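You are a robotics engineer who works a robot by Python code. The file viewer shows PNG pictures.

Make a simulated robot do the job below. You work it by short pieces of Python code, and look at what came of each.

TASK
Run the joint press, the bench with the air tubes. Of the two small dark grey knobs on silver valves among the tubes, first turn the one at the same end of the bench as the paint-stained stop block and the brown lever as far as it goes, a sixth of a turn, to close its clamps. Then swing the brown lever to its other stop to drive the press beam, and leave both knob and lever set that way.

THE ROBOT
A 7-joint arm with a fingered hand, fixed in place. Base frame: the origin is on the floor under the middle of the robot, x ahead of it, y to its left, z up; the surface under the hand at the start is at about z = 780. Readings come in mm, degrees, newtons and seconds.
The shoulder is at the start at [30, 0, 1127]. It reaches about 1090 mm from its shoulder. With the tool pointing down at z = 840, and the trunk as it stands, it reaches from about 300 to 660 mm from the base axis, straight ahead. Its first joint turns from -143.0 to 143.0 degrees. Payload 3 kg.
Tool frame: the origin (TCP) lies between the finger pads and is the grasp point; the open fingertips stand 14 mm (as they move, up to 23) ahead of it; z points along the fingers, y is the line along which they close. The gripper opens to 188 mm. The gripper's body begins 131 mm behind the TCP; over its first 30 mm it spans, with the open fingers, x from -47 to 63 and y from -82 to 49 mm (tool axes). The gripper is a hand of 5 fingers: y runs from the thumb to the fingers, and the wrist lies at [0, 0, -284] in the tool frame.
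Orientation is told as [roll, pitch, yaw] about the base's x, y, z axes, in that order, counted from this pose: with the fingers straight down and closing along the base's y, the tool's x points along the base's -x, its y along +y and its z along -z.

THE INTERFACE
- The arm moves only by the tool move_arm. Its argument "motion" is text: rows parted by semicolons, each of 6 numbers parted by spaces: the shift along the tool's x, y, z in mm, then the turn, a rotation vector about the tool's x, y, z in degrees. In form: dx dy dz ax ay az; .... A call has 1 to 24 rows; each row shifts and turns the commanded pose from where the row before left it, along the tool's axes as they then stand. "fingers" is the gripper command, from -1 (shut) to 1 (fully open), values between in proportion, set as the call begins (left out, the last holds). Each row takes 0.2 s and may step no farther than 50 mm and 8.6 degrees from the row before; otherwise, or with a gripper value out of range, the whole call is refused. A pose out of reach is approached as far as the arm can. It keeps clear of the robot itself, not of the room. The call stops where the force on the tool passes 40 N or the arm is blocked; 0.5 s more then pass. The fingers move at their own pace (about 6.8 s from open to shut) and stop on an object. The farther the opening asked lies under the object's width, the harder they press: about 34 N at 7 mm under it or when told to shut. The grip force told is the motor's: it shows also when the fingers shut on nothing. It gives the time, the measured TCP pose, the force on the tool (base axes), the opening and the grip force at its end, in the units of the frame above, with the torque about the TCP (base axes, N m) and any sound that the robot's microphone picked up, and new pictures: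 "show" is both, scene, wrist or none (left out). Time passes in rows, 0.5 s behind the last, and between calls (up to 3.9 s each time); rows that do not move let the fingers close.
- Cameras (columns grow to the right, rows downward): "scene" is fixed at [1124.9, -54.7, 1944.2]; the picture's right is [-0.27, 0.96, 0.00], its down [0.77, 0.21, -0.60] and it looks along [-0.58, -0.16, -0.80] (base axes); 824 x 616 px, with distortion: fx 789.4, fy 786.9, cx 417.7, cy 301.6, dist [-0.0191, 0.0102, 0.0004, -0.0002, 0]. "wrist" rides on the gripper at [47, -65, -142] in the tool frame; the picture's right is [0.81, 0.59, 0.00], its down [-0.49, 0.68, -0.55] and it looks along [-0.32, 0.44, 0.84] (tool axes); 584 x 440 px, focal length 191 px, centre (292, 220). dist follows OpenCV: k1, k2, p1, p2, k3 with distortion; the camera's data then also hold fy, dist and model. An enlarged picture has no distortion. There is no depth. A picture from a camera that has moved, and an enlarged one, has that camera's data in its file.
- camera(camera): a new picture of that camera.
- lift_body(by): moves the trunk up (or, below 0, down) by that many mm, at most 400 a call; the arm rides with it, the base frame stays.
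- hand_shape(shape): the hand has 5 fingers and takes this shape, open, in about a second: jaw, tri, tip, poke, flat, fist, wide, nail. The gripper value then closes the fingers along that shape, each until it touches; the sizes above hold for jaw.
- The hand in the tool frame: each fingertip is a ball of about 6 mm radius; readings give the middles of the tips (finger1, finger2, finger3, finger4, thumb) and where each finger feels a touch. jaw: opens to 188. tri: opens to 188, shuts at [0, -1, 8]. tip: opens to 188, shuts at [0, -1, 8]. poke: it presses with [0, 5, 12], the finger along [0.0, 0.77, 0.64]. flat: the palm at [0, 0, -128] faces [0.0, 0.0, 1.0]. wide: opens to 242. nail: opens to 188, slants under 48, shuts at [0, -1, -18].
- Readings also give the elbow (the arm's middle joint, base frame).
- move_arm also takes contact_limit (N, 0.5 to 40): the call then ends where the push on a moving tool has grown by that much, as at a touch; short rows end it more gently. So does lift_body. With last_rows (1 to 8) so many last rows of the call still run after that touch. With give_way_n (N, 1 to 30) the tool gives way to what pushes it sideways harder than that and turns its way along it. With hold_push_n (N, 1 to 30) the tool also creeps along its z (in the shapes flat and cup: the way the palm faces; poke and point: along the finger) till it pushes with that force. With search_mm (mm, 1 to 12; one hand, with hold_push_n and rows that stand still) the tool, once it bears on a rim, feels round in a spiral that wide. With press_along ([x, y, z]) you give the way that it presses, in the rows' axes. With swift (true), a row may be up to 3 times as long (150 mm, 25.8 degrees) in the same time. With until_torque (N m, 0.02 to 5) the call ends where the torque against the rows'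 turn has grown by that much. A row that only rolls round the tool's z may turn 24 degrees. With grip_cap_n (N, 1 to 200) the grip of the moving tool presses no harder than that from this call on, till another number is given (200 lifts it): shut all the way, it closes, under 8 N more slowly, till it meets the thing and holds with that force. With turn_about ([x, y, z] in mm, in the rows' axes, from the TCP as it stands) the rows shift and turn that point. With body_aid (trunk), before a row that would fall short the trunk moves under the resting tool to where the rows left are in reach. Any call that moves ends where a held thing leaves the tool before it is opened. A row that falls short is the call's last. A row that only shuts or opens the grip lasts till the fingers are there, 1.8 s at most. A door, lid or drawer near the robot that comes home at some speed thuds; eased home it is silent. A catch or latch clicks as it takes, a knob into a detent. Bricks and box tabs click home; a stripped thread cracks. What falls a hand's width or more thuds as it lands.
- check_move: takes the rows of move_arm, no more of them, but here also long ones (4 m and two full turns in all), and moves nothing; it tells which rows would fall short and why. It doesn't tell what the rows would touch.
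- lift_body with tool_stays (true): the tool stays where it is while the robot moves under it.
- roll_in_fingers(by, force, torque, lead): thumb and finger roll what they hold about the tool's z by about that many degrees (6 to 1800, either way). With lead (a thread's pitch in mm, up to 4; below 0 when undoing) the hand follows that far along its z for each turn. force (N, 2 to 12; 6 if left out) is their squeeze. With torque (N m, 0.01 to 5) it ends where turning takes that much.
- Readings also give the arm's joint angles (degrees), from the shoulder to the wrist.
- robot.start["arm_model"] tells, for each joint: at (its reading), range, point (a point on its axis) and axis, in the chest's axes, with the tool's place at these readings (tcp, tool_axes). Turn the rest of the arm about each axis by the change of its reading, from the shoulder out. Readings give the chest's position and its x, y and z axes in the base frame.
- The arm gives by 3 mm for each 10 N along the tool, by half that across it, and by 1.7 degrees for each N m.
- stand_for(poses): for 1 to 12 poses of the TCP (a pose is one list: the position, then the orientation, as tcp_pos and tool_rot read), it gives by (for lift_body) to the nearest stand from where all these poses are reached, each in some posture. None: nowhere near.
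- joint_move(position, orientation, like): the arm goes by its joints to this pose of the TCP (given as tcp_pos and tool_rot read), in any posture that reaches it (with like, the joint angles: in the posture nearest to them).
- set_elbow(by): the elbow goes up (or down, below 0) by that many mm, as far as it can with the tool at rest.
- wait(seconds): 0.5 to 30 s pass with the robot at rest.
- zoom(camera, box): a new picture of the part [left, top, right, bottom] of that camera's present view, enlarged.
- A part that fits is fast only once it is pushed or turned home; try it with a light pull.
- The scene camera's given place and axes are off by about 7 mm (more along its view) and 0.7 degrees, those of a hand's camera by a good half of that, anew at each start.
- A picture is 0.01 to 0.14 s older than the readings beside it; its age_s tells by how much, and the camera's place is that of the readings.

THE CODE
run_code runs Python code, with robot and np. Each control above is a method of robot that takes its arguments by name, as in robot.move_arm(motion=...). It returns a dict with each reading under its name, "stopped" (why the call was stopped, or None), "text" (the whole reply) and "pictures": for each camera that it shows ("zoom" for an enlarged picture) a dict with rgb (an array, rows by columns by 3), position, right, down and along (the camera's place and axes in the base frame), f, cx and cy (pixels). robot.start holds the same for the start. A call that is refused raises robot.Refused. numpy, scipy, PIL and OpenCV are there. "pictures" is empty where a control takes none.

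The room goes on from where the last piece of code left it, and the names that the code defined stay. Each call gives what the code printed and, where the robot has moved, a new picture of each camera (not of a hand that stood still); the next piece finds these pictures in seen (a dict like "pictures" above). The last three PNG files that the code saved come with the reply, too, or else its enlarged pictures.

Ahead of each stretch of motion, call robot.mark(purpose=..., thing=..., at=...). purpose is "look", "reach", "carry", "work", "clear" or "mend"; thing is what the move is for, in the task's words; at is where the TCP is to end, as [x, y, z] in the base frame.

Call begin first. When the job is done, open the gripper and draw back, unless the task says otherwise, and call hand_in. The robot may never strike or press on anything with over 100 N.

Request:
begin()

```text
The code runs in /workdir/runs/start0.
time: 0.0
tcp_pos: [558.5, -58.3, 1088.3]
tool_rot: [0.0, 0.0, -0.1]
ft_force: [0.1, -0.9, -0.4]
wrist_torque: [-0.03, 0.01, 0.01]
gripper_width: 187.9
grasp_force: 0.1
shape: jaw
fingertips: [[95.4, -30.4, 8.0], [59.2, 80.8, 8.3], [-58.7, 81.4, 7.5], [-95.7, -29.8, 8.4], [-0.6, -100.2, 7.1]]
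joint angles: [-7.8, 14.9, 10.7, 14.3, -15.5, 25.5, -94.1]
elbow: [373.8, -42.8, 1491.7]
trunk travel left (down, up): [-235.0, 255.0]
chest position: [-0.3, -1.1, 1212.1]
chest axes: [[1.0, -0.0002, 0.0], [0.0002, 1.0, 0.0], [0.0, 0.0, 1.0]]
at 0 s; pictures: scene, wrist
```

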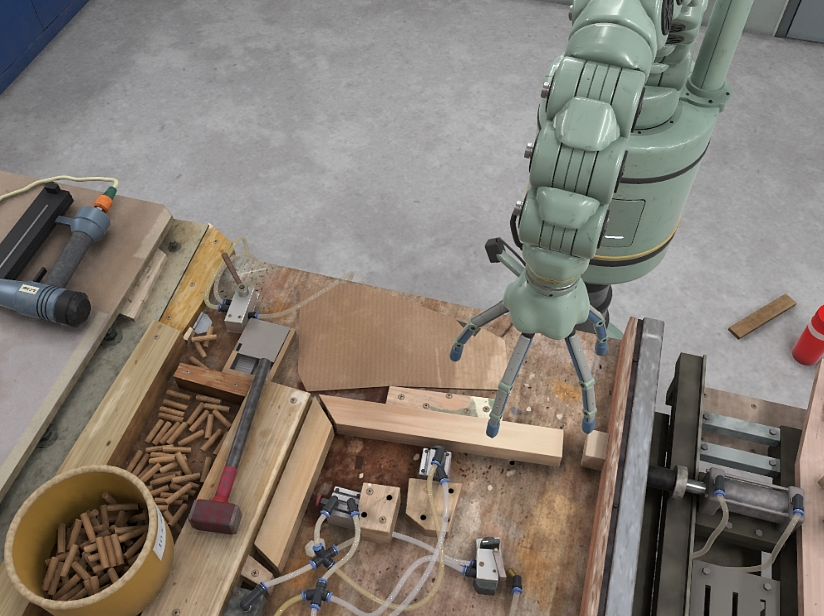

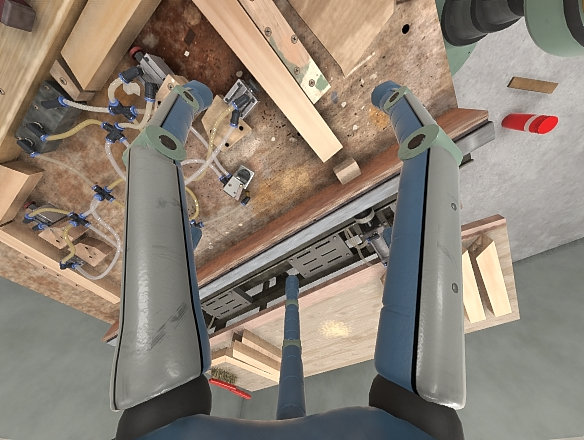

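```python
from PIL import Image
s=robot.start
print(s.keys())
print(s['arm_model'])
for k,v in s['pictures'].items():
    print(k,{a:b for a,b in v.items() if a!='rgb'})
z1=robot.zoom(camera='scene',box=[440,515,560,605])
z2=robot.zoom(camera='scene',box=[180,235,320,345])
z3=robot.zoom(camera='wrist',box=[200,150,280,215])
for z in (z1,z2,z3):
    print({a:b for a,b in z['pictures']['zoom'].items() if a!='rgb'}, z['pictures']['zoom']['rgb'].shape)
```

```text
dict_keys(['stopped', 'text', 'time', 'tcp_pos', 'tool_rot', 'ft_force', 'wrist_torque', 'gripper_width', 'grasp_force', 'shape', 'fingertips', 'joint angles', 'elbow', 'trunk travel left (down, up)', 'chest position', 'chest axes', 'pictures', 'arm_model'])
{'at': [-7.76, 14.93, 10.73, 14.25, -15.47, 25.55, -94.05], 'range': [[-141.0, 141.0], [-24.0, 37.0], [-36.0, 36.0], [-17.0, 37.0], [-164.0, 164.0], [-39.0, 39.0], [-172.0, 172.0]], 'point': [[30.0, 0.0, -85.0], [75.4, 6.2, 111.1], [160.8, 6.4, 196.4], [372.3, -44.9, 280.0], [431.1, -49.1, 265.9], [558.9, -58.2, 160.2], [558.9, -58.2, 100.2]], 'axis': [[0.0, 0.0, -1.0], [-0.4049, 2.9726, 0.0], [1.4065, 0.1916, -1.4089], [0.5192, 3.8277, 1.0388], [0.9705, -0.0689, -0.2311], [0.2126, 2.9925, 0.0004], [0.0, 0.0001, -1.0]], 'slides': [False, False, False, False, False, False, False], 'tcp': [559.0, -58.1, -123.7], 'tool_axes': [[-1.0, 0.0002, 0.0], [0.0002, 1.0, 0.0001], [0.0, 0.0001, -1.0]]}
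scene {'position': array([1124.9,  -54.7, 1944.2]), 'right': array([-0.266,  0.964,  0.   ]), 'down': array([ 0.7685,  0.2121, -0.6037]), 'along': array([-0.582 , -0.1606, -0.7972]), 'f': 789.4, 'cx': 417.7, 'cy': 301.6, 'fy': 786.9, 'dist': array([-0.0191,  0.0102,  0.0004, -0.0002,  0.    ]), 'model': 'radial', 'age_s': 0.069}
wrist {'position': array([ 511.4, -122.9, 1228.9]), 'right': array([-8.084e-01,  5.886e-01,  8.000e-04]), 'down': array([0.4938, 0.6773, 0.5454]), 'along': array([ 0.3204,  0.4413, -0.8382]), 'f': 191.3, 'cx': 292.0, 'cy': 220.0, 'age_s': 0.046}
{'position': array([1124.9,  -54.7, 1944.2]), 'right': array([-0.266,  0.964,  0.   ]), 'down': array([ 0.7685,  0.2121, -0.6037]), 'along': array([-0.582 , -0.1606, -0.7972]), 'f': 5326.6, 'cx': -144.9, 'cy': -1446.1, 'age_s': 0.069} (613, 824, 3)
{'position': array([1124.9,  -54.7, 1944.2]), 'right': array([-0.266,  0.964,  0.   ]), 'down': array([ 0.7685,  0.2121, -0.6037]), 'along': array([-0.582 , -0.1606, -0.7972]), 'f': 4376.7, 'cx': 1342.8, 'cy': 371.3, 'age_s': 0.069} (613, 824, 3)
{'position': array([ 511.4, -122.9, 1228.9]), 'right': array([-8.084e-01,  5.886e-01,  8.000e-04]), 'down': array([0.4938, 0.6773, 0.5454]), 'along': array([ 0.3204,  0.4413, -0.8382]), 'f': 1294.7, 'cx': 644.0, 'cy': 473.8, 'age_s': 0.046} (440, 584, 3)
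at 0 s; pictures: 002_zoom.png, 003_zoom.png, 004_zoom.png
```

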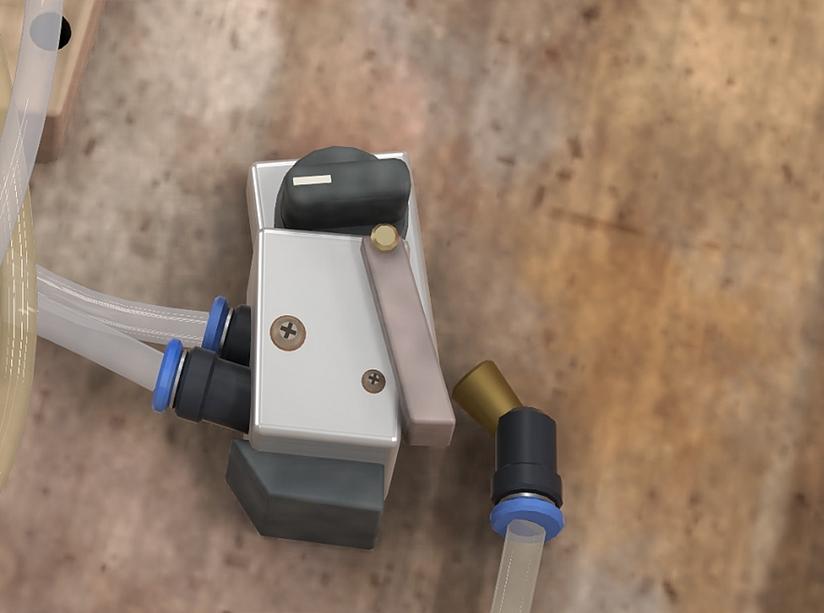

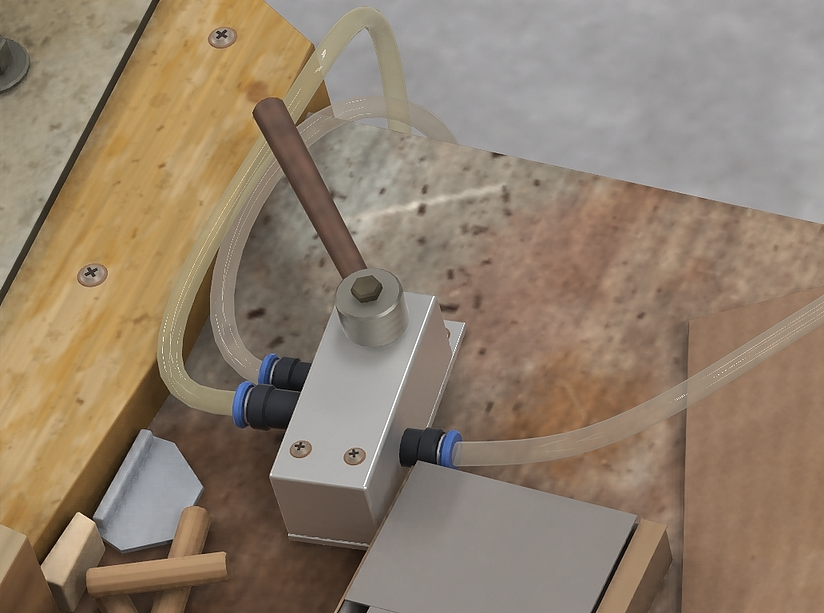

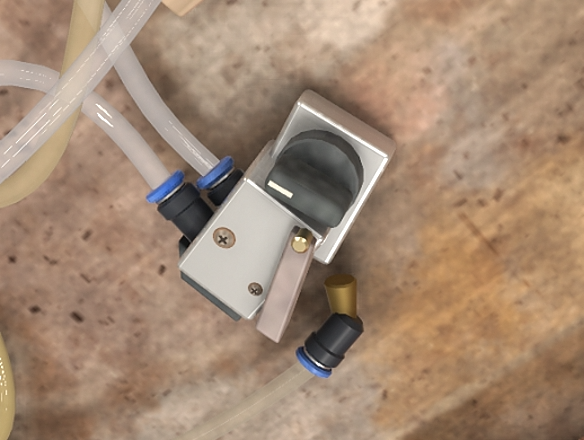

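```python
def ray(p,u,v):
    d=p['along']+p['right']*(u-p['cx'])/p['f']+p['down']*(v-p['cy'])/p.get('fy',p['f'])
    return np.array(p['position'],float),d/np.linalg.norm(d)
def atz(p,u,v,z):
    o,d=ray(p,u,v); return o+d*(z-o[2])/d[2]
def tri(*obs):
    A=np.zeros((3,3));b=np.zeros(3);R=[]
    for p,u,v in obs:
        o,d=ray(p,u,v);M=np.eye(3)-np.outer(d,d);A+=M;b+=M@o;R.append((o,M))
    x=np.linalg.solve(A,b)
    return x.round(1),[round(float(np.linalg.norm(M@(x-o))),1) for o,M in R]
def proj(p,x):
    d=np.array(x,float)-p['position'];w=d@p['along']
    return np.array([p['cx']+p['f']*(d@p['right'])/w,p['cy']+p.get('fy',p['f'])*(d@p['down'])/w])
Z1,Z2,Z3=[z['pictures']['zoom'] for z in (z1,z2,z3)]
print('screw',tri((Z1,287,331),(Z3,224,238)))
print('screw2',tri((Z1,373,380),(Z3,255,289)))
print('brass',tri((Z1,385,236),(Z3,300,241)))
print('mark',tri((Z1,312,180),(Z3,280,189)))
print('corner',tri((Z1,255,164),(Z3,301,101)))
print('corner',tri((Z1,406,154),(Z3,390,155)))
z4=robot.zoom(camera='wrist',box=[0,100,280,320])
z5=robot.zoom(camera='scene',box=[280,380,600,616])
z6=robot.zoom(camera='scene',box=[120,190,400,400])
```

```text
screw (array([730.9, -67.1, 811.3]), [0.8, 0.8])
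screw2 (array([736.1, -47.3, 811.3]), [0.9, 0.9])
brass (array([707.6, -51.7, 817.5]), [0.4, 0.4])
mark (array([699.9, -69.1, 817.7]), [0.7, 0.7])
corner (array([686.9, -82.9, 783.7]), [0.4, 0.4])
corner (array([675.4, -50.7, 783. ]), [0.7, 0.7])
at 0 s; pictures: 005_zoom.png, 006_zoom.png, 007_zoom.png
```

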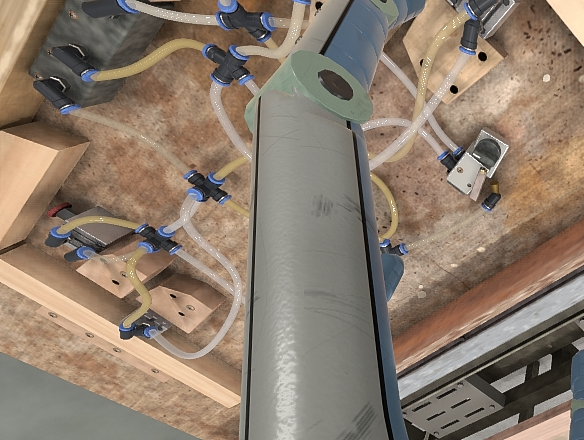

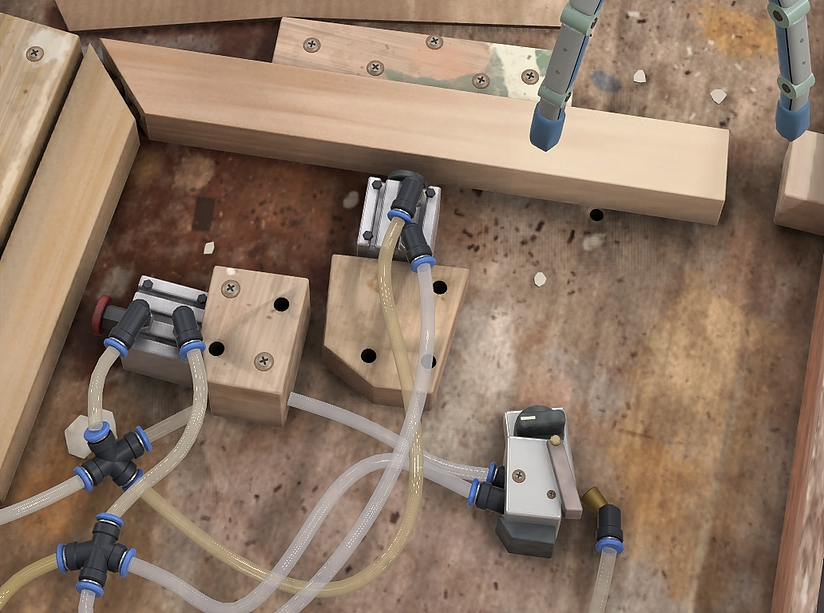

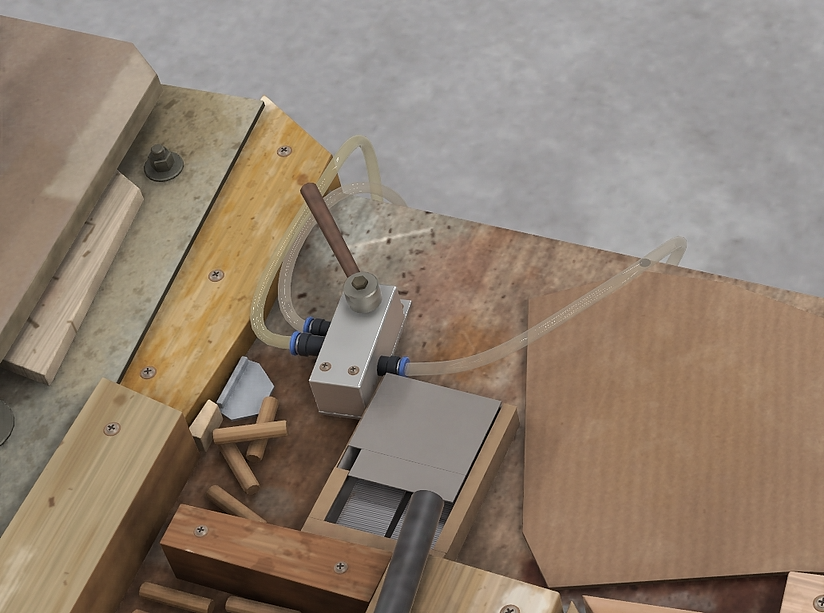

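```python
import cv2
from PIL import ImageDraw
def crop(p,box,scale,name,grid=20):
    im=Image.fromarray(p['rgb']).crop(box); im=im.resize((im.width*scale,im.height*scale),Image.BICUBIC)
    a=np.asarray(im).astype(float)/255; im=Image.fromarray((a**0.65*255).astype(np.uint8))
    d=ImageDraw.Draw(im)
    for u in range((box[0]//grid+1)*grid,box[2],grid):
        d.line([((u-box[0]+.5)*scale,0),((u-box[0]+.5)*scale,8)],fill='red'); d.text(((u-box[0])*scale-8,9),str(u),fill='red')
    for v in range((box[1]//grid+1)*grid,box[3],grid):
        d.line([(0,(v-box[1]+.5)*scale),(8,(v-box[1]+.5)*scale)],fill='red'); d.text((10,(v-box[1])*scale-4),str(v),fill='red')
    for u in range((box[0]//grid+1)*grid,box[2],grid):
        for v in range((box[1]//grid+1)*grid,box[3],grid):
            x,y=(u-box[0]+.5)*scale,(v-box[1]+.5)*scale; d.ellipse([x-1,y-1,x+1,y+1],fill='red')
    im.save(name)
crop(Z1,(230,125,450,290),4,'a.png')
crop(Z3,(230,80,410,280),4,'b.png')
```

```text
at 0 s; pictures: a.png, b.png
```

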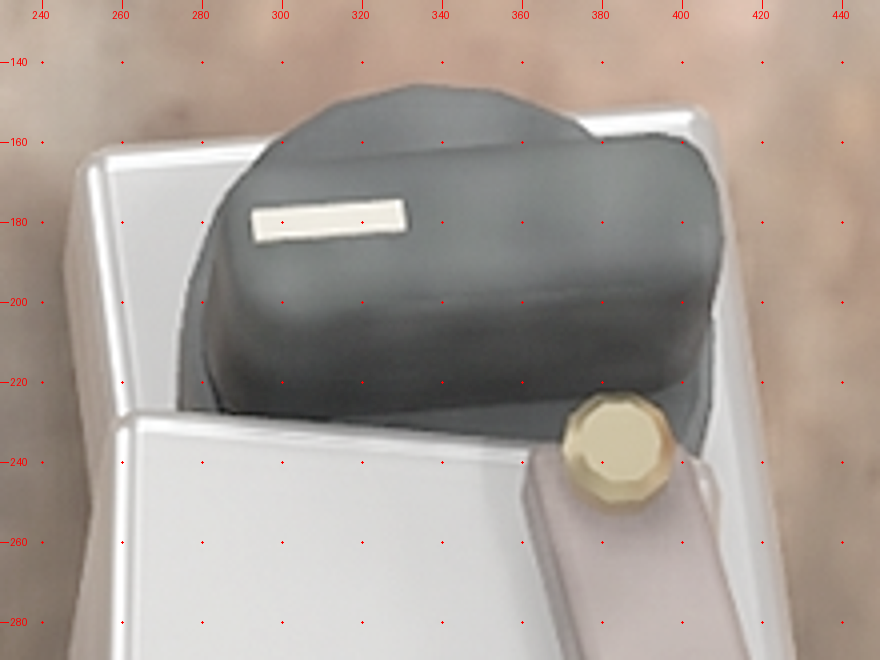

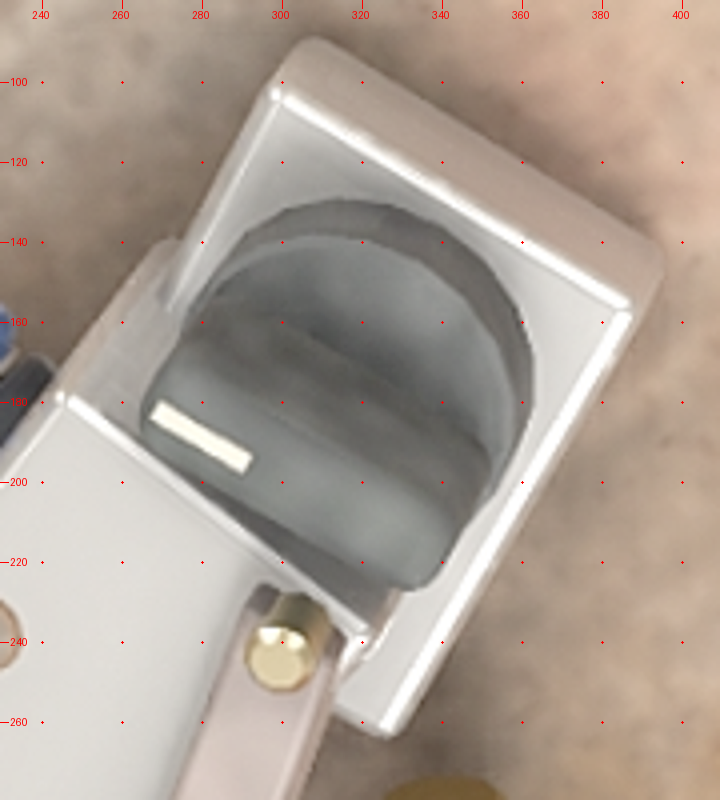

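```python
print('markA',tri((Z1,293,181),(Z3,268.5,182)))
print('markB',tri((Z1,330.5,178.3),(Z3,291.5,195.5)))
print('c1',tri((Z1,253,164),(Z3,299,103)))
print('c2',tri((Z1,404,154),(Z3,386.5,156.5)))
print('blk c',tri((Z1,261,230),(Z3,245.5,179)))
print('blk c2',tri((Z1,405,241),(Z3,321,238)))
print('brass',tri((Z1,384,236),(Z3,299.5,244)))
print('c3',atz(Z3,326,261,783.5))
for zz in (817.7,):
    print('bar top scene',[atz(Z1,u,v,zz).round(1) for u,v in [(285,182),(409,176),(345,162),(345,200)]])
    print('bar top wrist',[atz(Z3,u,v,zz).round(1) for u,v in [(266,180),(339,221),(300,212),(309,191)]])
# disc
for zz in (790,795,798,801,804):
    P=np.array([atz(Z1,u,v,zz)[:2] for u,v in [(274,222),(276,197),(285,175),(312,151),(335,146),(355,148),(376,158),(407,222),(404,238)]])
    Q=np.array([atz(Z3,u,v,zz)[:2] for u,v in [(285,150),(300,141),(315,138.5),(330,142),(345,153),(355,168),(358,182),(356,196)]])
    out=[]
    for X in (P,Q):
        c=np.linalg.lstsq(np.c_[2*X,np.ones(len(X))],(X**2).sum(1),rcond=None)[0]; out.append((c[:2].round(1),np.sqrt(c[2]+c[0]**2+c[1]**2).round(1)))
    print(zz,out)
Z5=z5['pictures']['zoom'];Z4=z4['pictures']['zoom'];Z6=z6['pictures']['zoom']
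print('chip',tri((Z5,540,279),(Z4,546,78)))
for zz in (760,780,800,820,840,860):
    print(zz,'hub',atz(Z2,367,288,zz).round(0),'tip',atz(Z2,268,105,zz).round(0),'foot',atz(Z2,288,538,zz).round(0),'topcorner',atz(Z2,272,477,zz).round(0))
z7=robot.zoom(camera='wrist',box=[130,0,330,150])
```

```text
markA (array([701.2, -73.1, 817.7]), [0.6, 0.6])
markB (array([698.4, -65.3, 817.7]), [0.7, 0.7])
c1 (array([687.5, -83.1, 785. ]), [0.6, 0.6])
c2 (array([676.1, -51.2, 784.6]), [0.6, 0.6])
blk c (array([710.5, -77.5, 809.6]), [0.7, 0.7])
blk c2 (array([704.6, -47.1, 809.8]), [0.6, 0.6])
brass (array([708. , -51.5, 818.6]), [0.8, 0.8])
c3 [721.51345354 -33.91628456 783.5       ]
bar top scene [array([702. , -75.3, 817.7]), array([693.6, -49.8, 817.7]), array([694.2, -63.8, 817.7]), array([702.4, -62. , 817.7])]
bar top wrist [array([701.3, -73.4, 817.7]), array([691.8, -48.7, 817.7]), array([700.1, -58.8, 817.7]), array([692.5, -62.3, 817.7])]
790 [(array([694.8, -62.5]), np.float64(14.7)), (array([698.9, -59.9]), np.float64(14.2))]
795 [(array([696.6, -62.5]), np.float64(14.6)), (array([696.8, -60.6]), np.float64(14.0))]
798 [(array([697.8, -62.5]), np.float64(14.6)), (array([695.5, -61. ]), np.float64(13.9))]
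801 [(array([698.9, -62.4]), np.float64(14.6)), (array([694.2, -61.5]), np.float64(13.8))]
804 [(array([700. , -62.4]), np.float64(14.5)), (array([693. , -61.9]), np.float64(13.8))]
chip (array([593.9, -81.9, 768.6]), [0.4, 0.4])
760 hub [ 315. -627.  760.] tip [ 248. -694.  760.] foot [ 419. -610.  760.] topcorner [ 398. -626.  760.]
780 hub [ 329. -617.  780.] tip [ 262. -683.  780.] foot [ 431. -601.  780.] topcorner [ 410. -616.  780.]
800 hub [ 342. -607.  800.] tip [ 277. -672.  800.] foot [ 443. -592.  800.] topcorner [ 422. -606.  800.]
820 hub [ 356. -598.  820.] tip [ 292. -661.  820.] foot [ 455. -582.  820.] topcorner [ 435. -597.  820.]
840 hub [ 370. -588.  840.] tip [ 307. -650.  840.] foot [ 467. -573.  840.] topcorner [ 447. -587.  840.]
860 hub [ 383. -578.  860.] tip [ 322. -640.  860.] foot [ 479. -563.  860.] topcorner [ 459. -577.  860.]
at 0 s; pictures: 008_zoom.png
```

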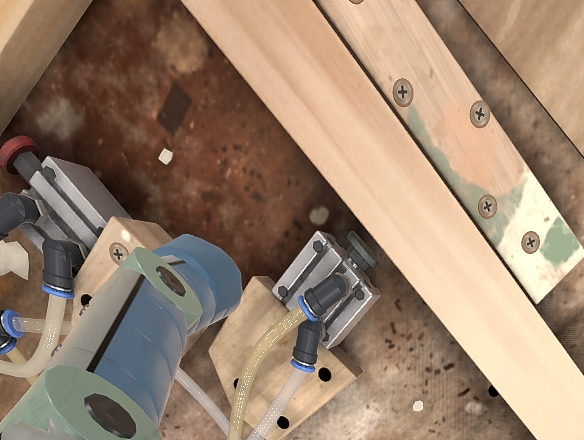

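```python
from scipy.spatial.transform import Rotation as Ro, Slerp
R0=np.diag([-1.,1,-1])
def Rof(rpy): return Ro.from_euler('xyz',rpy,degrees=True).as_matrix()@R0
def rpyof(R): return Ro.from_matrix(R@R0.T).as_euler('xyz',degrees=True)
def rows(p,R,way):
    out=[];p=np.array(p,float)
    for q,S in way:
        d=R.T@(np.array(q,float)-p);a=Ro.from_matrix(R.T@S).as_rotvec(degrees=True)
        out.append(' '.join('%.3f'%x for x in (*d,*a)));p=np.array(q,float);R=S
    return '; '.join(out)
def line(p,R,q,S,n,ease=False):
    sl=Slerp([0,1],Ro.from_matrix([R,S]));p=np.array(p,float);q=np.array(q,float)
    ts=np.arange(1,n+1)/n
    if ease: ts=0.5*ts+0.5*(ts*ts*(3-2*ts))
    return [(p+(q-p)*t,sl(min(t,1)).as_matrix()) for t in ts]
def brief(r):
    for k in ('stopped','time','tcp_pos','tool_rot','ft_force','wrist_torque','gripper_width','grasp_force','fingertips','joint angles'): print(k,r.get(k))
K=[[697,-61.5,880,0,0,-70],[697,-61.5,818,0,0,-70],[697,-61.5,818,0,0,-130],[697,-61.5,818,0,0,-10]]
L=[[320,-638,835,0,0,-135],[300,-588,835,0,0,180],[320,-538,835,0,0,135],[320,-638,920,0,0,-135]]
for P in (K,L,K+L):
    print(robot.stand_for(poses=P)['text'])
cur=robot.start
print(robot.check_move(motion=rows(cur['tcp_pos'],Rof(cur['tool_rot']),line(cur['tcp_pos'],Rof(cur['tool_rot']),[697,-61.5,880],Rof([0,0,-70]),12)))['text'])
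```

```text
by: None
by: None
by: None
would fall short: row 11, 12 (row 11: the arm can't take that pose from this posture; short by 8.0 mm and 2.0 degrees; no clear posture reaches the last pose from here; it does with the tool turned by [14.0, -6.0, 0.0] degrees about the base axes; with body_aid the robot looks for a place from which the rows are in reach)
fingertips at the last pose, as now bent (base frame): [[636.0, 17.0, 871.0], [753.0, 22.0, 871.0], [794.0, -89.0, 871.0], [701.0, -161.0, 871.0], [604.0, -95.0, 871.0]]
at 0 s; pictures: scene, wrist
```

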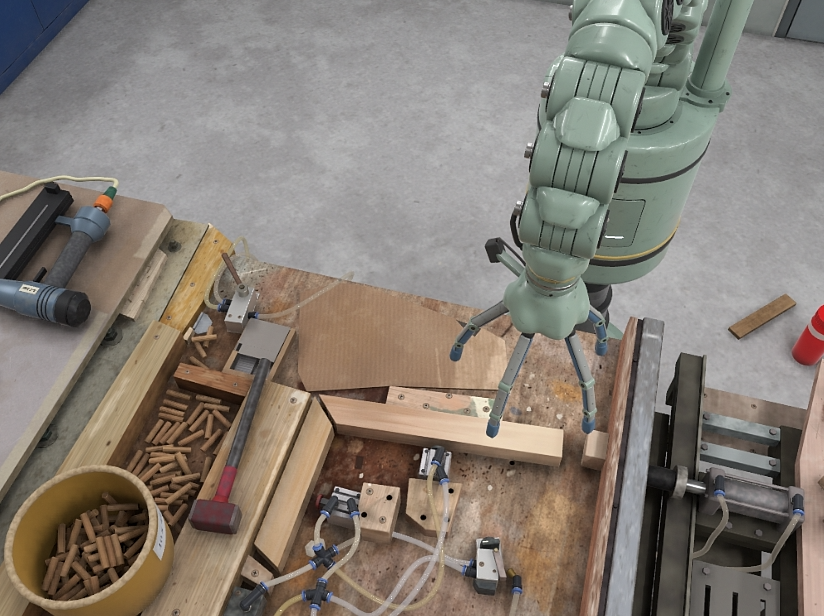

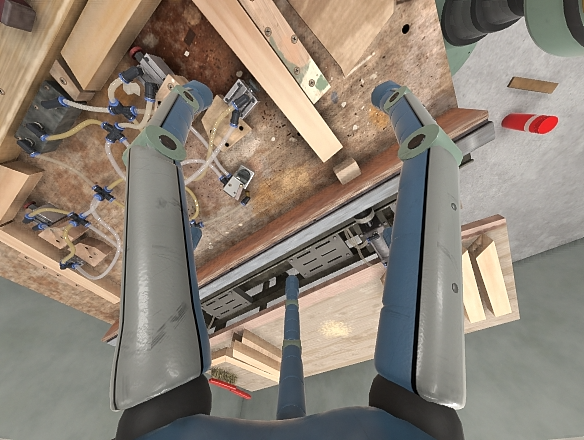

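```python
def lean(az,t,yaw):
    ax=np.array([np.sin(np.radians(az)),-np.cos(np.radians(az)),0])
    return Ro.from_rotvec(ax*t,degrees=True).as_matrix()@Rof([0,0,yaw])
print(lean(0,15,-70)[:,2])
p0=np.array(cur['tcp_pos']);Rc=Rof(cur['tool_rot'])
for t in (6,10,15,20,25):
    for az in (-5,20):
        P=[[697,-61.5,z,*rpyof(lean(az,t,y))] for z,y in ((880,-70),(815,-70),(815,-130),(815,-10))]
        print(t,az,robot.stand_for(poses=P)['text'],'|',robot.check_move(motion=rows(p0,Rc,line(p0,Rc,[697,-61.5,815],lean(az,t,-70),12)))['text'].split('\n')[0][:120])
    P=[[x,y,z,*rpyof(lean(-62,t,yw))] for x,y,z,_,_,yw in L]
    print('  lever',robot.stand_for(poses=P)['text'])
```

```text
[ 0.25881905  0.         -0.96592583]
6 -5 by: 0.0 | every row is in reach
6 20 by: 0.0 | every row is in reach
  lever by: None
10 -5 by: 0.0 | every row is in reach
10 20 by: 0.0 | every row is in reach
  lever by: 0.0
15 -5 by: 0.0 | every row is in reach
15 20 by: 0.0 | every row is in reach
  lever by: 0.0
20 -5 by: 0.0 | every row is in reach
20 20 by: 0.0 | every row is in reach
  lever by: 0.0
25 -5 by: 0.0 | every row is in reach
25 20 by: 0.0 | every row is in reach
  lever by: 0.0
at 0 s; pictures: scene, wrist
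```

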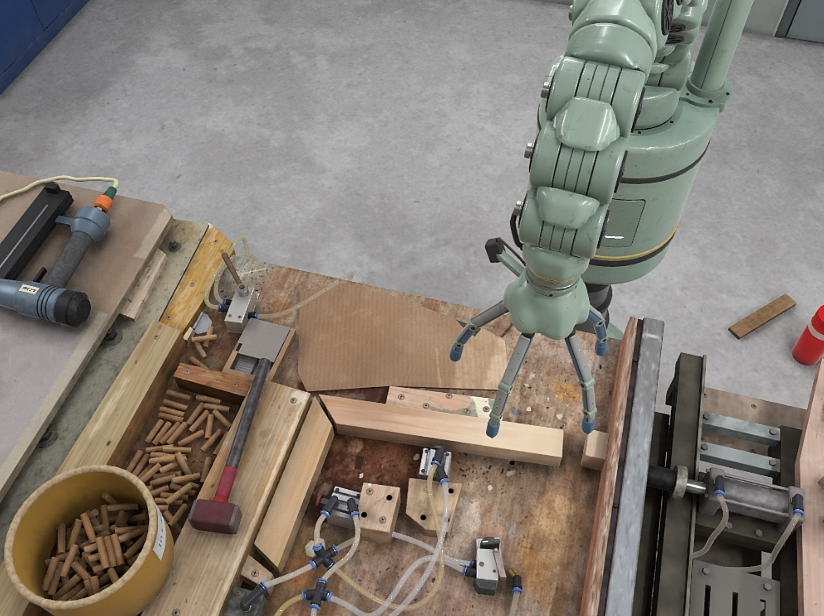

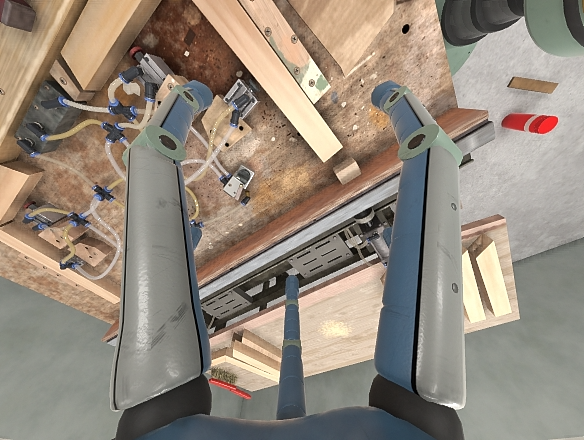

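```python
Z8=robot.zoom(camera='scene',box=[520,300,740,480])['pictures']['zoom']
Z9=robot.zoom(camera='wrist',box=[320,80,520,230])['pictures']['zoom']
Z7=z7['pictures']['zoom']
print('fit',tri((Z5,423,263),(Z7,303,366)), tri((Z5,400,214),(Z7,305,308)))
print('hole',tri((Z5,440,287),(Z7,324,375)))
print('stop screw',tri((Z5,481,79),(Z7,487,206)),tri((Z5,375,67),(Z7,402,92)))
print('chip',tri((Z5,209,247),(Z7,166,156)))
```

```text
fit (array([ 628.5, -149.5,  826.1]), [0.1, 0.1]) (array([ 603.3, -170.8,  829.5]), [0.5, 0.5])
hole (array([ 628.6, -138.4,  798.8]), [0.1, 0.1])
stop screw (array([ 482. , -147.7,  795.2]), [0.3, 0.3]) (array([ 491.6, -216.6,  795.7]), [1.1, 1.1])
chip (array([ 628.4, -286.6,  770.3]), [1.1, 1.1])
at 0 s; pictures: 040_zoom.png, 041_zoom.png
```

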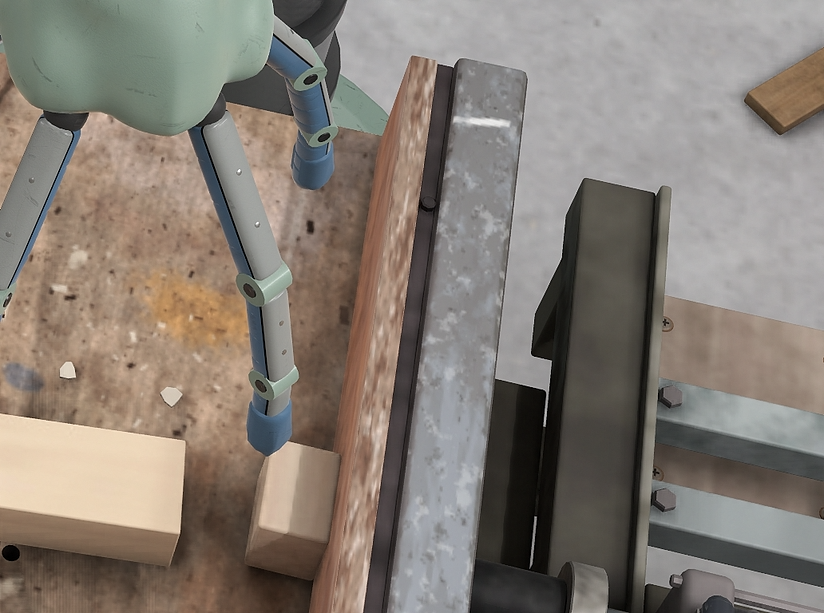

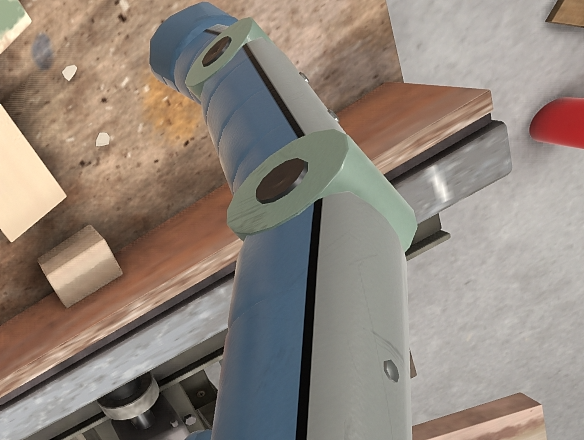

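```python
print('beam top corner',tri((Z8,412,56),(Z9,490,90)))
print('chips',tri((Z8,68,370),(Z9,69,73)),tri((Z8,171,396),(Z9,103,139)))
b=tri((Z8,412,56),(Z9,490,90))[0]
print(atz(Z8,335,610,b[2]),atz(Z8,309,610,769))
```

```text
beam top corner (array([263.3,  85. , 860.8]), [4.1, 4.1])
chips (array([434. , -47.8, 764.5]), [1.3, 1.3]) (array([433.8,   5. , 763.7]), [2.1, 2.1])
[577.09313617  84.14294954 860.8       ] [533.93463086  84.09693597 769.        ]
at 0 s; pictures: none, as the robot has not moved
```

```python
C=np.array([696.7,-61.5,0]);H0=19.8
def u(h): return np.array([np.cos(np.radians(h)),np.sin(np.radians(h)),0])
EZ=np.array([0,0,1.])
BALL=np.array([0,0.4,8.2])
Rk=lean(0,15,-80)
ball=C-24*u(H0)+10*u(H0+90)+EZ*842
tgt=ball-Rk@BALL
robot.mark(purpose='reach',thing='dark grey knob',at=tgt.round(1).tolist())
cur=robot.hand_shape(shape='poke');brief(cur)
p0=np.array(cur['tcp_pos']);Rc=Rof(cur['tool_rot'])
m=rows(p0,Rc,line(p0,Rc,tgt,Rk,13,ease=True))
ck=robot.check_move(motion=m)['text'];print(ck)
if ck.startswith('every row'):
    cur=robot.move_arm(motion=m);brief(cur)
```

```text
stopped None
time 1.6
tcp_pos [558.5, -58.1, 1088.3]
tool_rot [0.0, 0.0, -0.1]
ft_force [0.1, 0.9, 0.3]
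wrist_torque [-0.01, 0.04, -0.02]
gripper_width 0.1
grasp_force 0.1
fingertips [[13.2, -3.9, -46.9], [9.0, 11.4, -48.2], [-8.6, 12.7, -48.1], [-13.8, -3.8, -46.7], [0.1, 3.8, 9.0]]
joint angles [-7.8, 14.9, 10.7, 14.3, -15.5, 25.5, -94.1]
every row is in reach
fingertips at the last pose, as now bent (base frame): [[650.0, -48.0, 894.0], [666.0, -49.0, 899.0], [669.0, -67.0, 900.0], [655.0, -74.0, 895.0], [674.0, -59.0, 843.0]]
stopped None
time 4.7
tcp_pos [667.9, -60.0, 848.9]
tool_rot [14.8, -2.7, -80.4]
ft_force [-0.2, 1.4, 1.1]
wrist_torque [0.01, -0.01, 0.04]
gripper_width 0.1
grasp_force 0.1
fingertips [[14.8, -4.9, -50.8], [8.9, 12.3, -50.6], [-9.2, 12.7, -51.2], [-15.4, -4.5, -50.9], [-0.3, -0.1, 8.1]]
joint angles [-13.5, 25.5, 15.3, 12.9, -4.4, 11.8, -24.0]
at 5 s; pictures: scene, wrist
```

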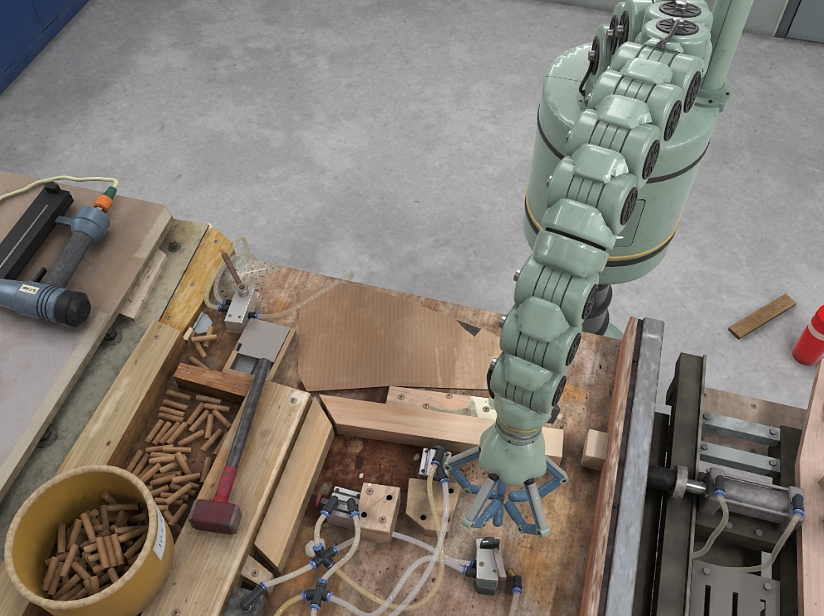

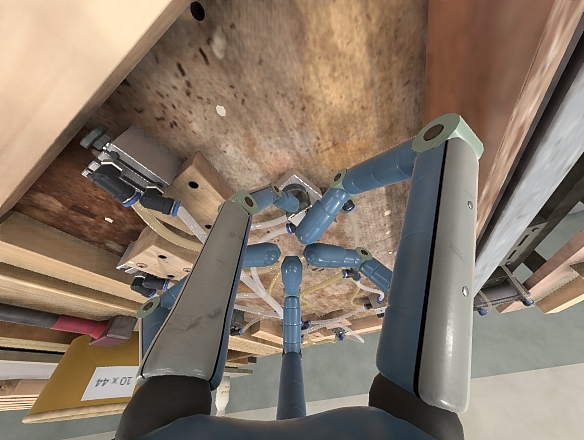

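```python
def ballpos(r): return np.array(r['tcp_pos'])+Rof(r['tool_rot'])@np.array(r['fingertips'][4])
def show(p,name,pts=(),balls=(),scale=1):
    a=(p['rgb']/255.)**0.75*255
    im=Image.fromarray(a.astype(np.uint8)); im=im.resize((int(im.width*scale),int(im.height*scale)),Image.BICUBIC); d=ImageDraw.Draw(im)
    for x in pts:
        a,b=(proj(p,x)+.5)*scale; d.ellipse([a-2,b-2,a+2,b+2],fill='red')
    for x in balls:
        a,b=(proj(p,x)+.5)*scale; r=6*scale*p['f']/((np.array(x)-p['position'])@p['along']); d.ellipse([a-r,b-r,a+r,b+r],outline='yellow')
    im.save(name)
PTS=[[701.2,-73.1,817.7],[698.4,-65.3,817.7],[687.5,-83.1,785],[676.1,-51.2,784.6],[710.5,-77.5,809.6],[708,-51.5,818.6]]
S1=robot.zoom(camera='scene',box=[430,485,560,582])['pictures']['zoom']
W1=robot.zoom(camera='wrist',box=[250,160,350,235])['pictures']['zoom']
W1b=robot.zoom(camera='wrist',box=[330,260,420,328])['pictures']['zoom']
print(ballpos(cur))
show(S1,'a.png',PTS,[ballpos(cur)]);show(W1,'b.png',PTS,[ballpos(cur)],1.5);show(W1b,'c.png')
```

```text
[669.95650379 -60.3314547  841.06603996]
at 5 s; pictures: a.png, b.png, c.png
```

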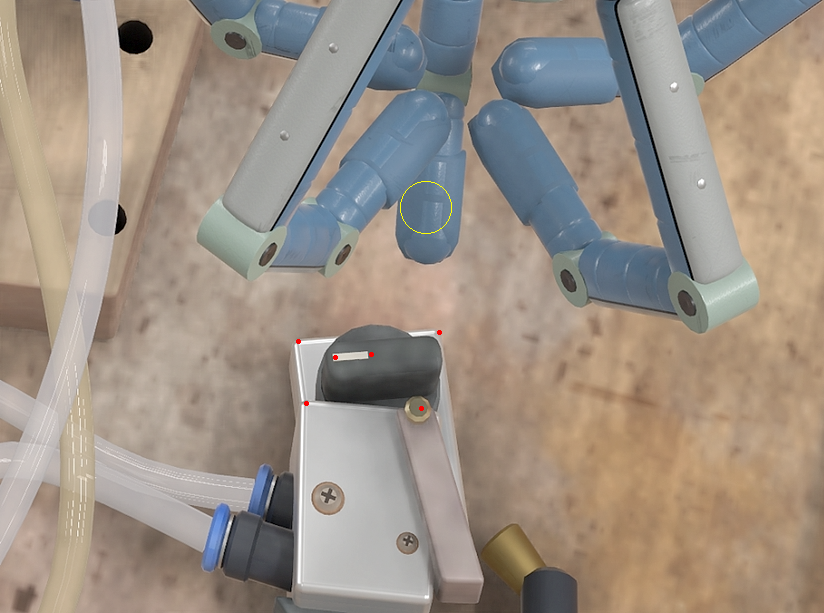

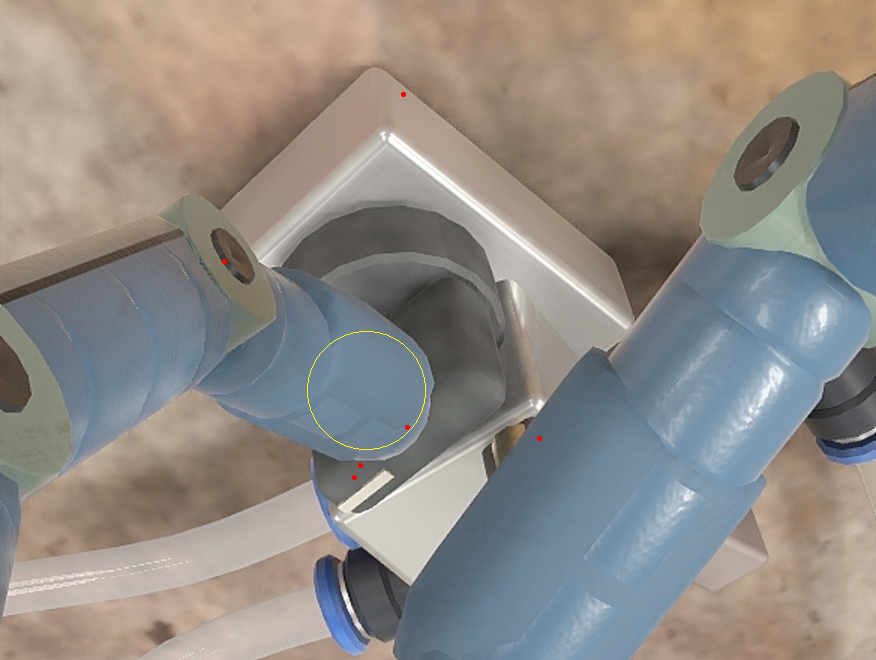

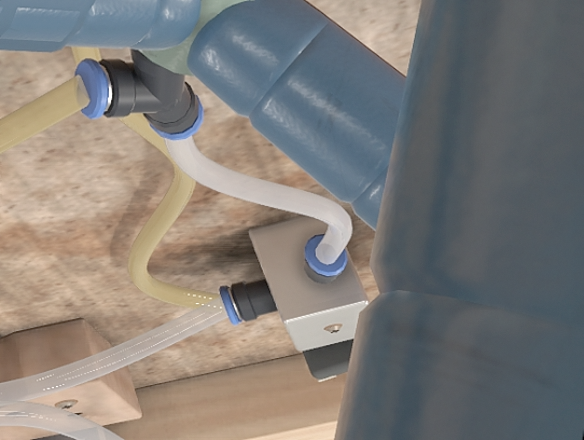

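```python
from scipy.optimize import least_squares
st=robot.start; r1=cur
def tipw(r,i): return np.array(r['tcp_pos'])+Rof(r['tool_rot'])@np.array(r['fingertips'][i])
def isscene(p): return abs(p['position'][2]-1944.2)<1
def corr(p,x):
    e=x[:6] if isscene(p) else x[6:12]
    M=np.c_[p['right'],p['down'],p['along']];q=dict(p)
    q['position']=p['position']+M@e[:3];M2=M@Ro.from_rotvec(e[3:],degrees=True).as_matrix()
    q['right'],q['down'],q['along']=M2.T;return q
k=1/1.5
known=[(S1,427,236,tipw(r1,4),.7),(S1,520,72,tipw(r1,0),1),(S1,497,128,tipw(r1,1),1),(Z8,269,434,tipw(st,2),1.5),(Z8,313,170,tipw(st,1),1.5),(Z5,547,136,tipw(st,3),1.5),(W1,371*k,399*k,tipw(r1,4),.7)]
free={'mA':[(Z1,293,181),(Z3,268.5,182),(W1,343*k,510*k)],'mB':[(Z1,330.5,178.3),(Z3,291.5,195.5),(W1,390*k,475*k)],
'c1':[(Z1,253,164),(Z3,299,103)],'c2':[(Z1,404,154),(Z3,386.5,156.5),(W1,386*k,135*k)],'b1':[(Z1,261,230),(Z3,245.5,179),(W1,337*k,519*k)],
'b2':[(Z1,405,241),(Z3,321,238),(W1,536*k,405*k)],'pin':[(Z1,384,236),(Z3,299.5,244)],'chip1':[(Z5,540,279),(Z4,546,78),(seen['wrist'],222,110.5)],'chip2':[(Z5,209,247),(Z7,166,156),(seen['wrist'],108,219)],
'chip3':[(Z8,68,370),(Z9,69,73)],'chip4':[(Z8,171,396),(Z9,103,139)],'s1':[(Z5,481,79),(Z7,487,206)],'s2':[(Z5,375,67),(Z7,402,92)],'beam':[(Z8,412,56),(Z9,490,90)],'hole':[(Z5,440,287),(Z7,324,375),(seen['wrist'],193,184)]}
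def bundle():
    names=list(free)
    x0=np.r_[np.zeros(12),np.concatenate([tri(*free[n])[0] for n in names])]
    def res(x):
        o=[x[:3]/[5,5,8],x[3:6]/.5,x[6:9]/3,x[9:12]/.3]
        for p,a,b,X,s in known:
            q=corr(p,x);o.append((proj(q,X)-[a,b])*((X-q['position'])@q['along'])/q['f']/s)
        for i,n in enumerate(names):
            X=x[12+3*i:15+3*i]
            for p,a,b in free[n]:
                q=corr(p,x);mm=((X-q['position'])@q['along'])/q['f'];o.append((proj(q,X)-[a,b])*mm/np.hypot(.5,.7*mm))
        return np.concatenate(o)
    sol=least_squares(res,x0);print('cost',sol.cost,len(sol.fun),'cam',sol.x[:12].round(2))
    return sol.x[:12],{n:sol.x[12+3*i:15+3*i] for i,n in enumerate(names)},sol
XC,PT,sol=bundle()
for n in PT: print(n,PT[n].round(1))
print(sol.fun.round(1))
zt=(PT['mA'][2]+PT['mB'][2])/2
print([atz(corr(Z1,XC),a,b,zt).round(1) for a,b in [(285,182),(409,176),(345,162),(345,200)]])
for zz in (795,798,801,804,807):
    P=np.array([atz(corr(Z1,XC),a,b,zz)[:2] for a,b in [(274,222),(276,197),(285,175),(312,151),(335,146),(355,148),(376,158),(407,222),(404,238)]])
    Q=np.array([atz(corr(Z3,XC),a,b,zz)[:2] for a,b in [(285,150),(300,141),(315,138.5),(330,142),(345,153),(355,168),(358,182),(356,196)]])
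    out=[]
    for X in (P,Q):
        c=np.linalg.lstsq(np.c_[2*X,np.ones(len(X))],(X**2).sum(1),rcond=None)[0]; out.append((c[:2].round(1),np.sqrt(c[2]+c[0]**2+c[1]**2).round(1)))
    print(zz,out)
```

```text
cost 6.416931237728011 102 cam [ 1.34 -4.54  0.36  0.11 -0.09 -0.13  0.23 -1.18 -0.26 -0.03 -0.13 -0.09]
mA [697.3 -74.8 826.5]
mB [694.6 -67.2 826.7]
c1 [683.9 -84.7 794.6]
c2 [672.6 -53.4 794.5]
b1 [706.5 -79.2 818.3]
b2 [700.7 -49.2 818.8]
pin [704.  -53.5 827.1]
chip1 [592.1 -83.6 780.9]
chip2 [ 625.9 -285.6  780. ]
chip3 [437.  -51.1 783. ]
chip4 [435.9   0.8 779.9]
s1 [ 483.4 -148.3  812. ]
s2 [ 492.4 -215.7  810.6]
beam [264.3  81.2 867.9]
hole [ 625.5 -139.4  808.8]
[ 0.3 -0.9  0.   0.2 -0.2 -0.3  0.1 -0.4 -0.1 -0.1 -0.4 -0.3 -0.9  1.
  1.5 -0.6  0.8  0.3 -0.1 -0.7 -0.7  0.4  0.4 -0.8 -0.5  0.2  0.1 -0.
 -0.1  0.  -0.  -0.1  0.1 -0.2 -0.3  0.1  0.1 -0.3  0.1  0.  -0.1 -0.1
 -0.5 -0.2  0.   0.2  0.3 -0.2  0.2 -0.  -0.3 -0.2  0.1 -0.1 -0.5 -0.2
 -0.   0.3  0.2 -0.2  0.   0.  -0.  -0.  -0.   0.4  0.2  0.5 -0.8 -0.
  0.1  0.1  0.2 -0.2  0.1  0.3  0.  -0.  -0.  -0.   0.1 -0.1 -0.1 -0.1
 -0.1 -0.   0.   0.   0.1  0.  -0.  -0.   0.  -0.1 -0.1 -0.  -0.2  0.
  0.7 -0.4  0.5  0.7]
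[array([698. , -76.5, 826.6]), array([689.5, -51.1, 826.6]), array([690.2, -65. , 826.6]), array([698.3, -63.2, 826.6])]
795 [(array([689.2, -63.8]), np.float64(14.7)), (array([697. , -61.9]), np.float64(14.0))]
798 [(array([690.3, -63.8]), np.float64(14.6)), (array([695.7, -62.3]), np.float64(13.9))]
801 [(array([691.4, -63.7]), np.float64(14.6)), (array([694.4, -62.7]), np.float64(13.8))]
804 [(array([692.5, -63.7]), np.float64(14.6)), (array([693.1, -63.2]), np.float64(13.7))]
807 [(array([693.7, -63.7]), np.float64(14.5)), (array([691.8, -63.6]), np.float64(13.7))]
at 5 s; pictures: none, as the robot has not moved
```

```python
C=np.array([693.0,-63.5,0]);BALL=np.array([-0.1,0.1,8.1]);ZB=817
def kpose(th,along,yaw,across=-11.7,z=ZB):
    R=lean(0,15,yaw);b=C+across*u(H0+th)+along*u(H0+th+90)+EZ*z
    return b-R@BALL,R
def go(way,**kw):
    global cur
    cur=robot.move_arm(motion=rows(cur['tcp_pos'],Rof(cur['tool_rot']),way),**kw);print(cur['text']);print('ball',ballpos(cur).round(1));return cur
way=[kpose(0,9.5,-80,-21,832),kpose(0,9.5,-80,-19,823),kpose(0,9.5,-80,-17,818),kpose(0,9.5,-80,-15,817)]
robot.mark(purpose='reach',thing='dark grey knob',at=way[-1][0].round(1).tolist())
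go(way)
if not cur['stopped'] and np.linalg.norm(cur['ft_force'])<4:
    way=[kpose(0,9.5,-80,a) for a in (-13.9,-12.8,-11.7)]+[kpose(-t,9.5,-80-t*0.45) for t in np.linspace(3,60,20)]
    robot.mark(purpose='work',thing='dark grey knob',at=way[-1][0].round(1).tolist())
    go(way,contact_limit=9)
def look():
    global S,W
    S=robot.zoom(camera='scene',box=[430,495,560,592])['pictures']['zoom']
    W=robot.zoom(camera='wrist',box=[245,165,345,240])['pictures']['zoom']
    show(corr(S,XC),'a.png',[PT['mA'],PT['mB'],C+EZ*zt],[ballpos(cur)]);show(corr(W,XC),'b.png',[PT['mA'],PT['mB'],PT['c2']],[ballpos(cur)],1.5)
look()
```

```text
time: 6.0
tcp_pos: [674.4, -59.5, 825.4]
tool_rot: [14.8, -2.2, -80.4]
ft_force: [0.3, -0.4, 0.2]
wrist_torque: [-0.01, 0.01, 0.02]
gripper_width: 0.1
grasp_force: 0.1
shape: poke
fingertips: [[14.8, -4.9, -50.8], [8.9, 12.3, -50.6], [-9.2, 12.7, -51.2], [-15.4, -4.5, -50.9], [-0.3, -0.1, 8.1]]
joint angles: [-12.8, 27.3, 14.3, 11.6, 0.9, 12.1, -26.6]
elbow: [450.6, -33.1, 1274.0]
joints allow a turn about the tool's z of: [210.0, -170.0]
trunk travel left (down, up): [-235.0, 255.0]
chest position: [-0.3, -1.0, 1212.2]
chest axes: [[1.0, 0.0, 0.0], [0.0, 1.0, 0.0], [0.0, 0.0, 1.0]]
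ball [676.4 -59.8 817.6]
time: 11.0
tcp_pos: [686.4, -47.2, 825.2]
tool_rot: [14.2, 4.0, -106.2]
ft_force: [-3.3, 2.3, -1.0]
wrist_torque: [0.04, 0.04, 0.02]
gripper_width: 0.1
grasp_force: 0.0
shape: poke
fingertips: [[14.8, -4.9, -50.8], [8.9, 12.3, -50.6], [-9.2, 12.7, -51.2], [-15.4, -4.5, -50.9], [-0.3, -0.1, 8.1]]
touch: [-, -, -, -, [-3.7, 1.5, 8.9]]
joint angles: [-20.3, 28.9, 17.9, 8.8, 2.8, 14.3, -0.7]
elbow: [450.7, -8.8, 1259.5]
joints allow a turn about the tool's z of: [180.0, -200.0]
trunk travel left (down, up): [-235.0, 255.0]
chest position: [-0.6, -1.0, 1212.1]
chest axes: [[1.0, 0.0, 0.0002], [0.0, 1.0, -0.0001], [-0.0002, 0.0001, 1.0]]
ball [688.3 -47.5 817.3]
at 11 s; pictures: scene, wrist, a.png, b.png
```

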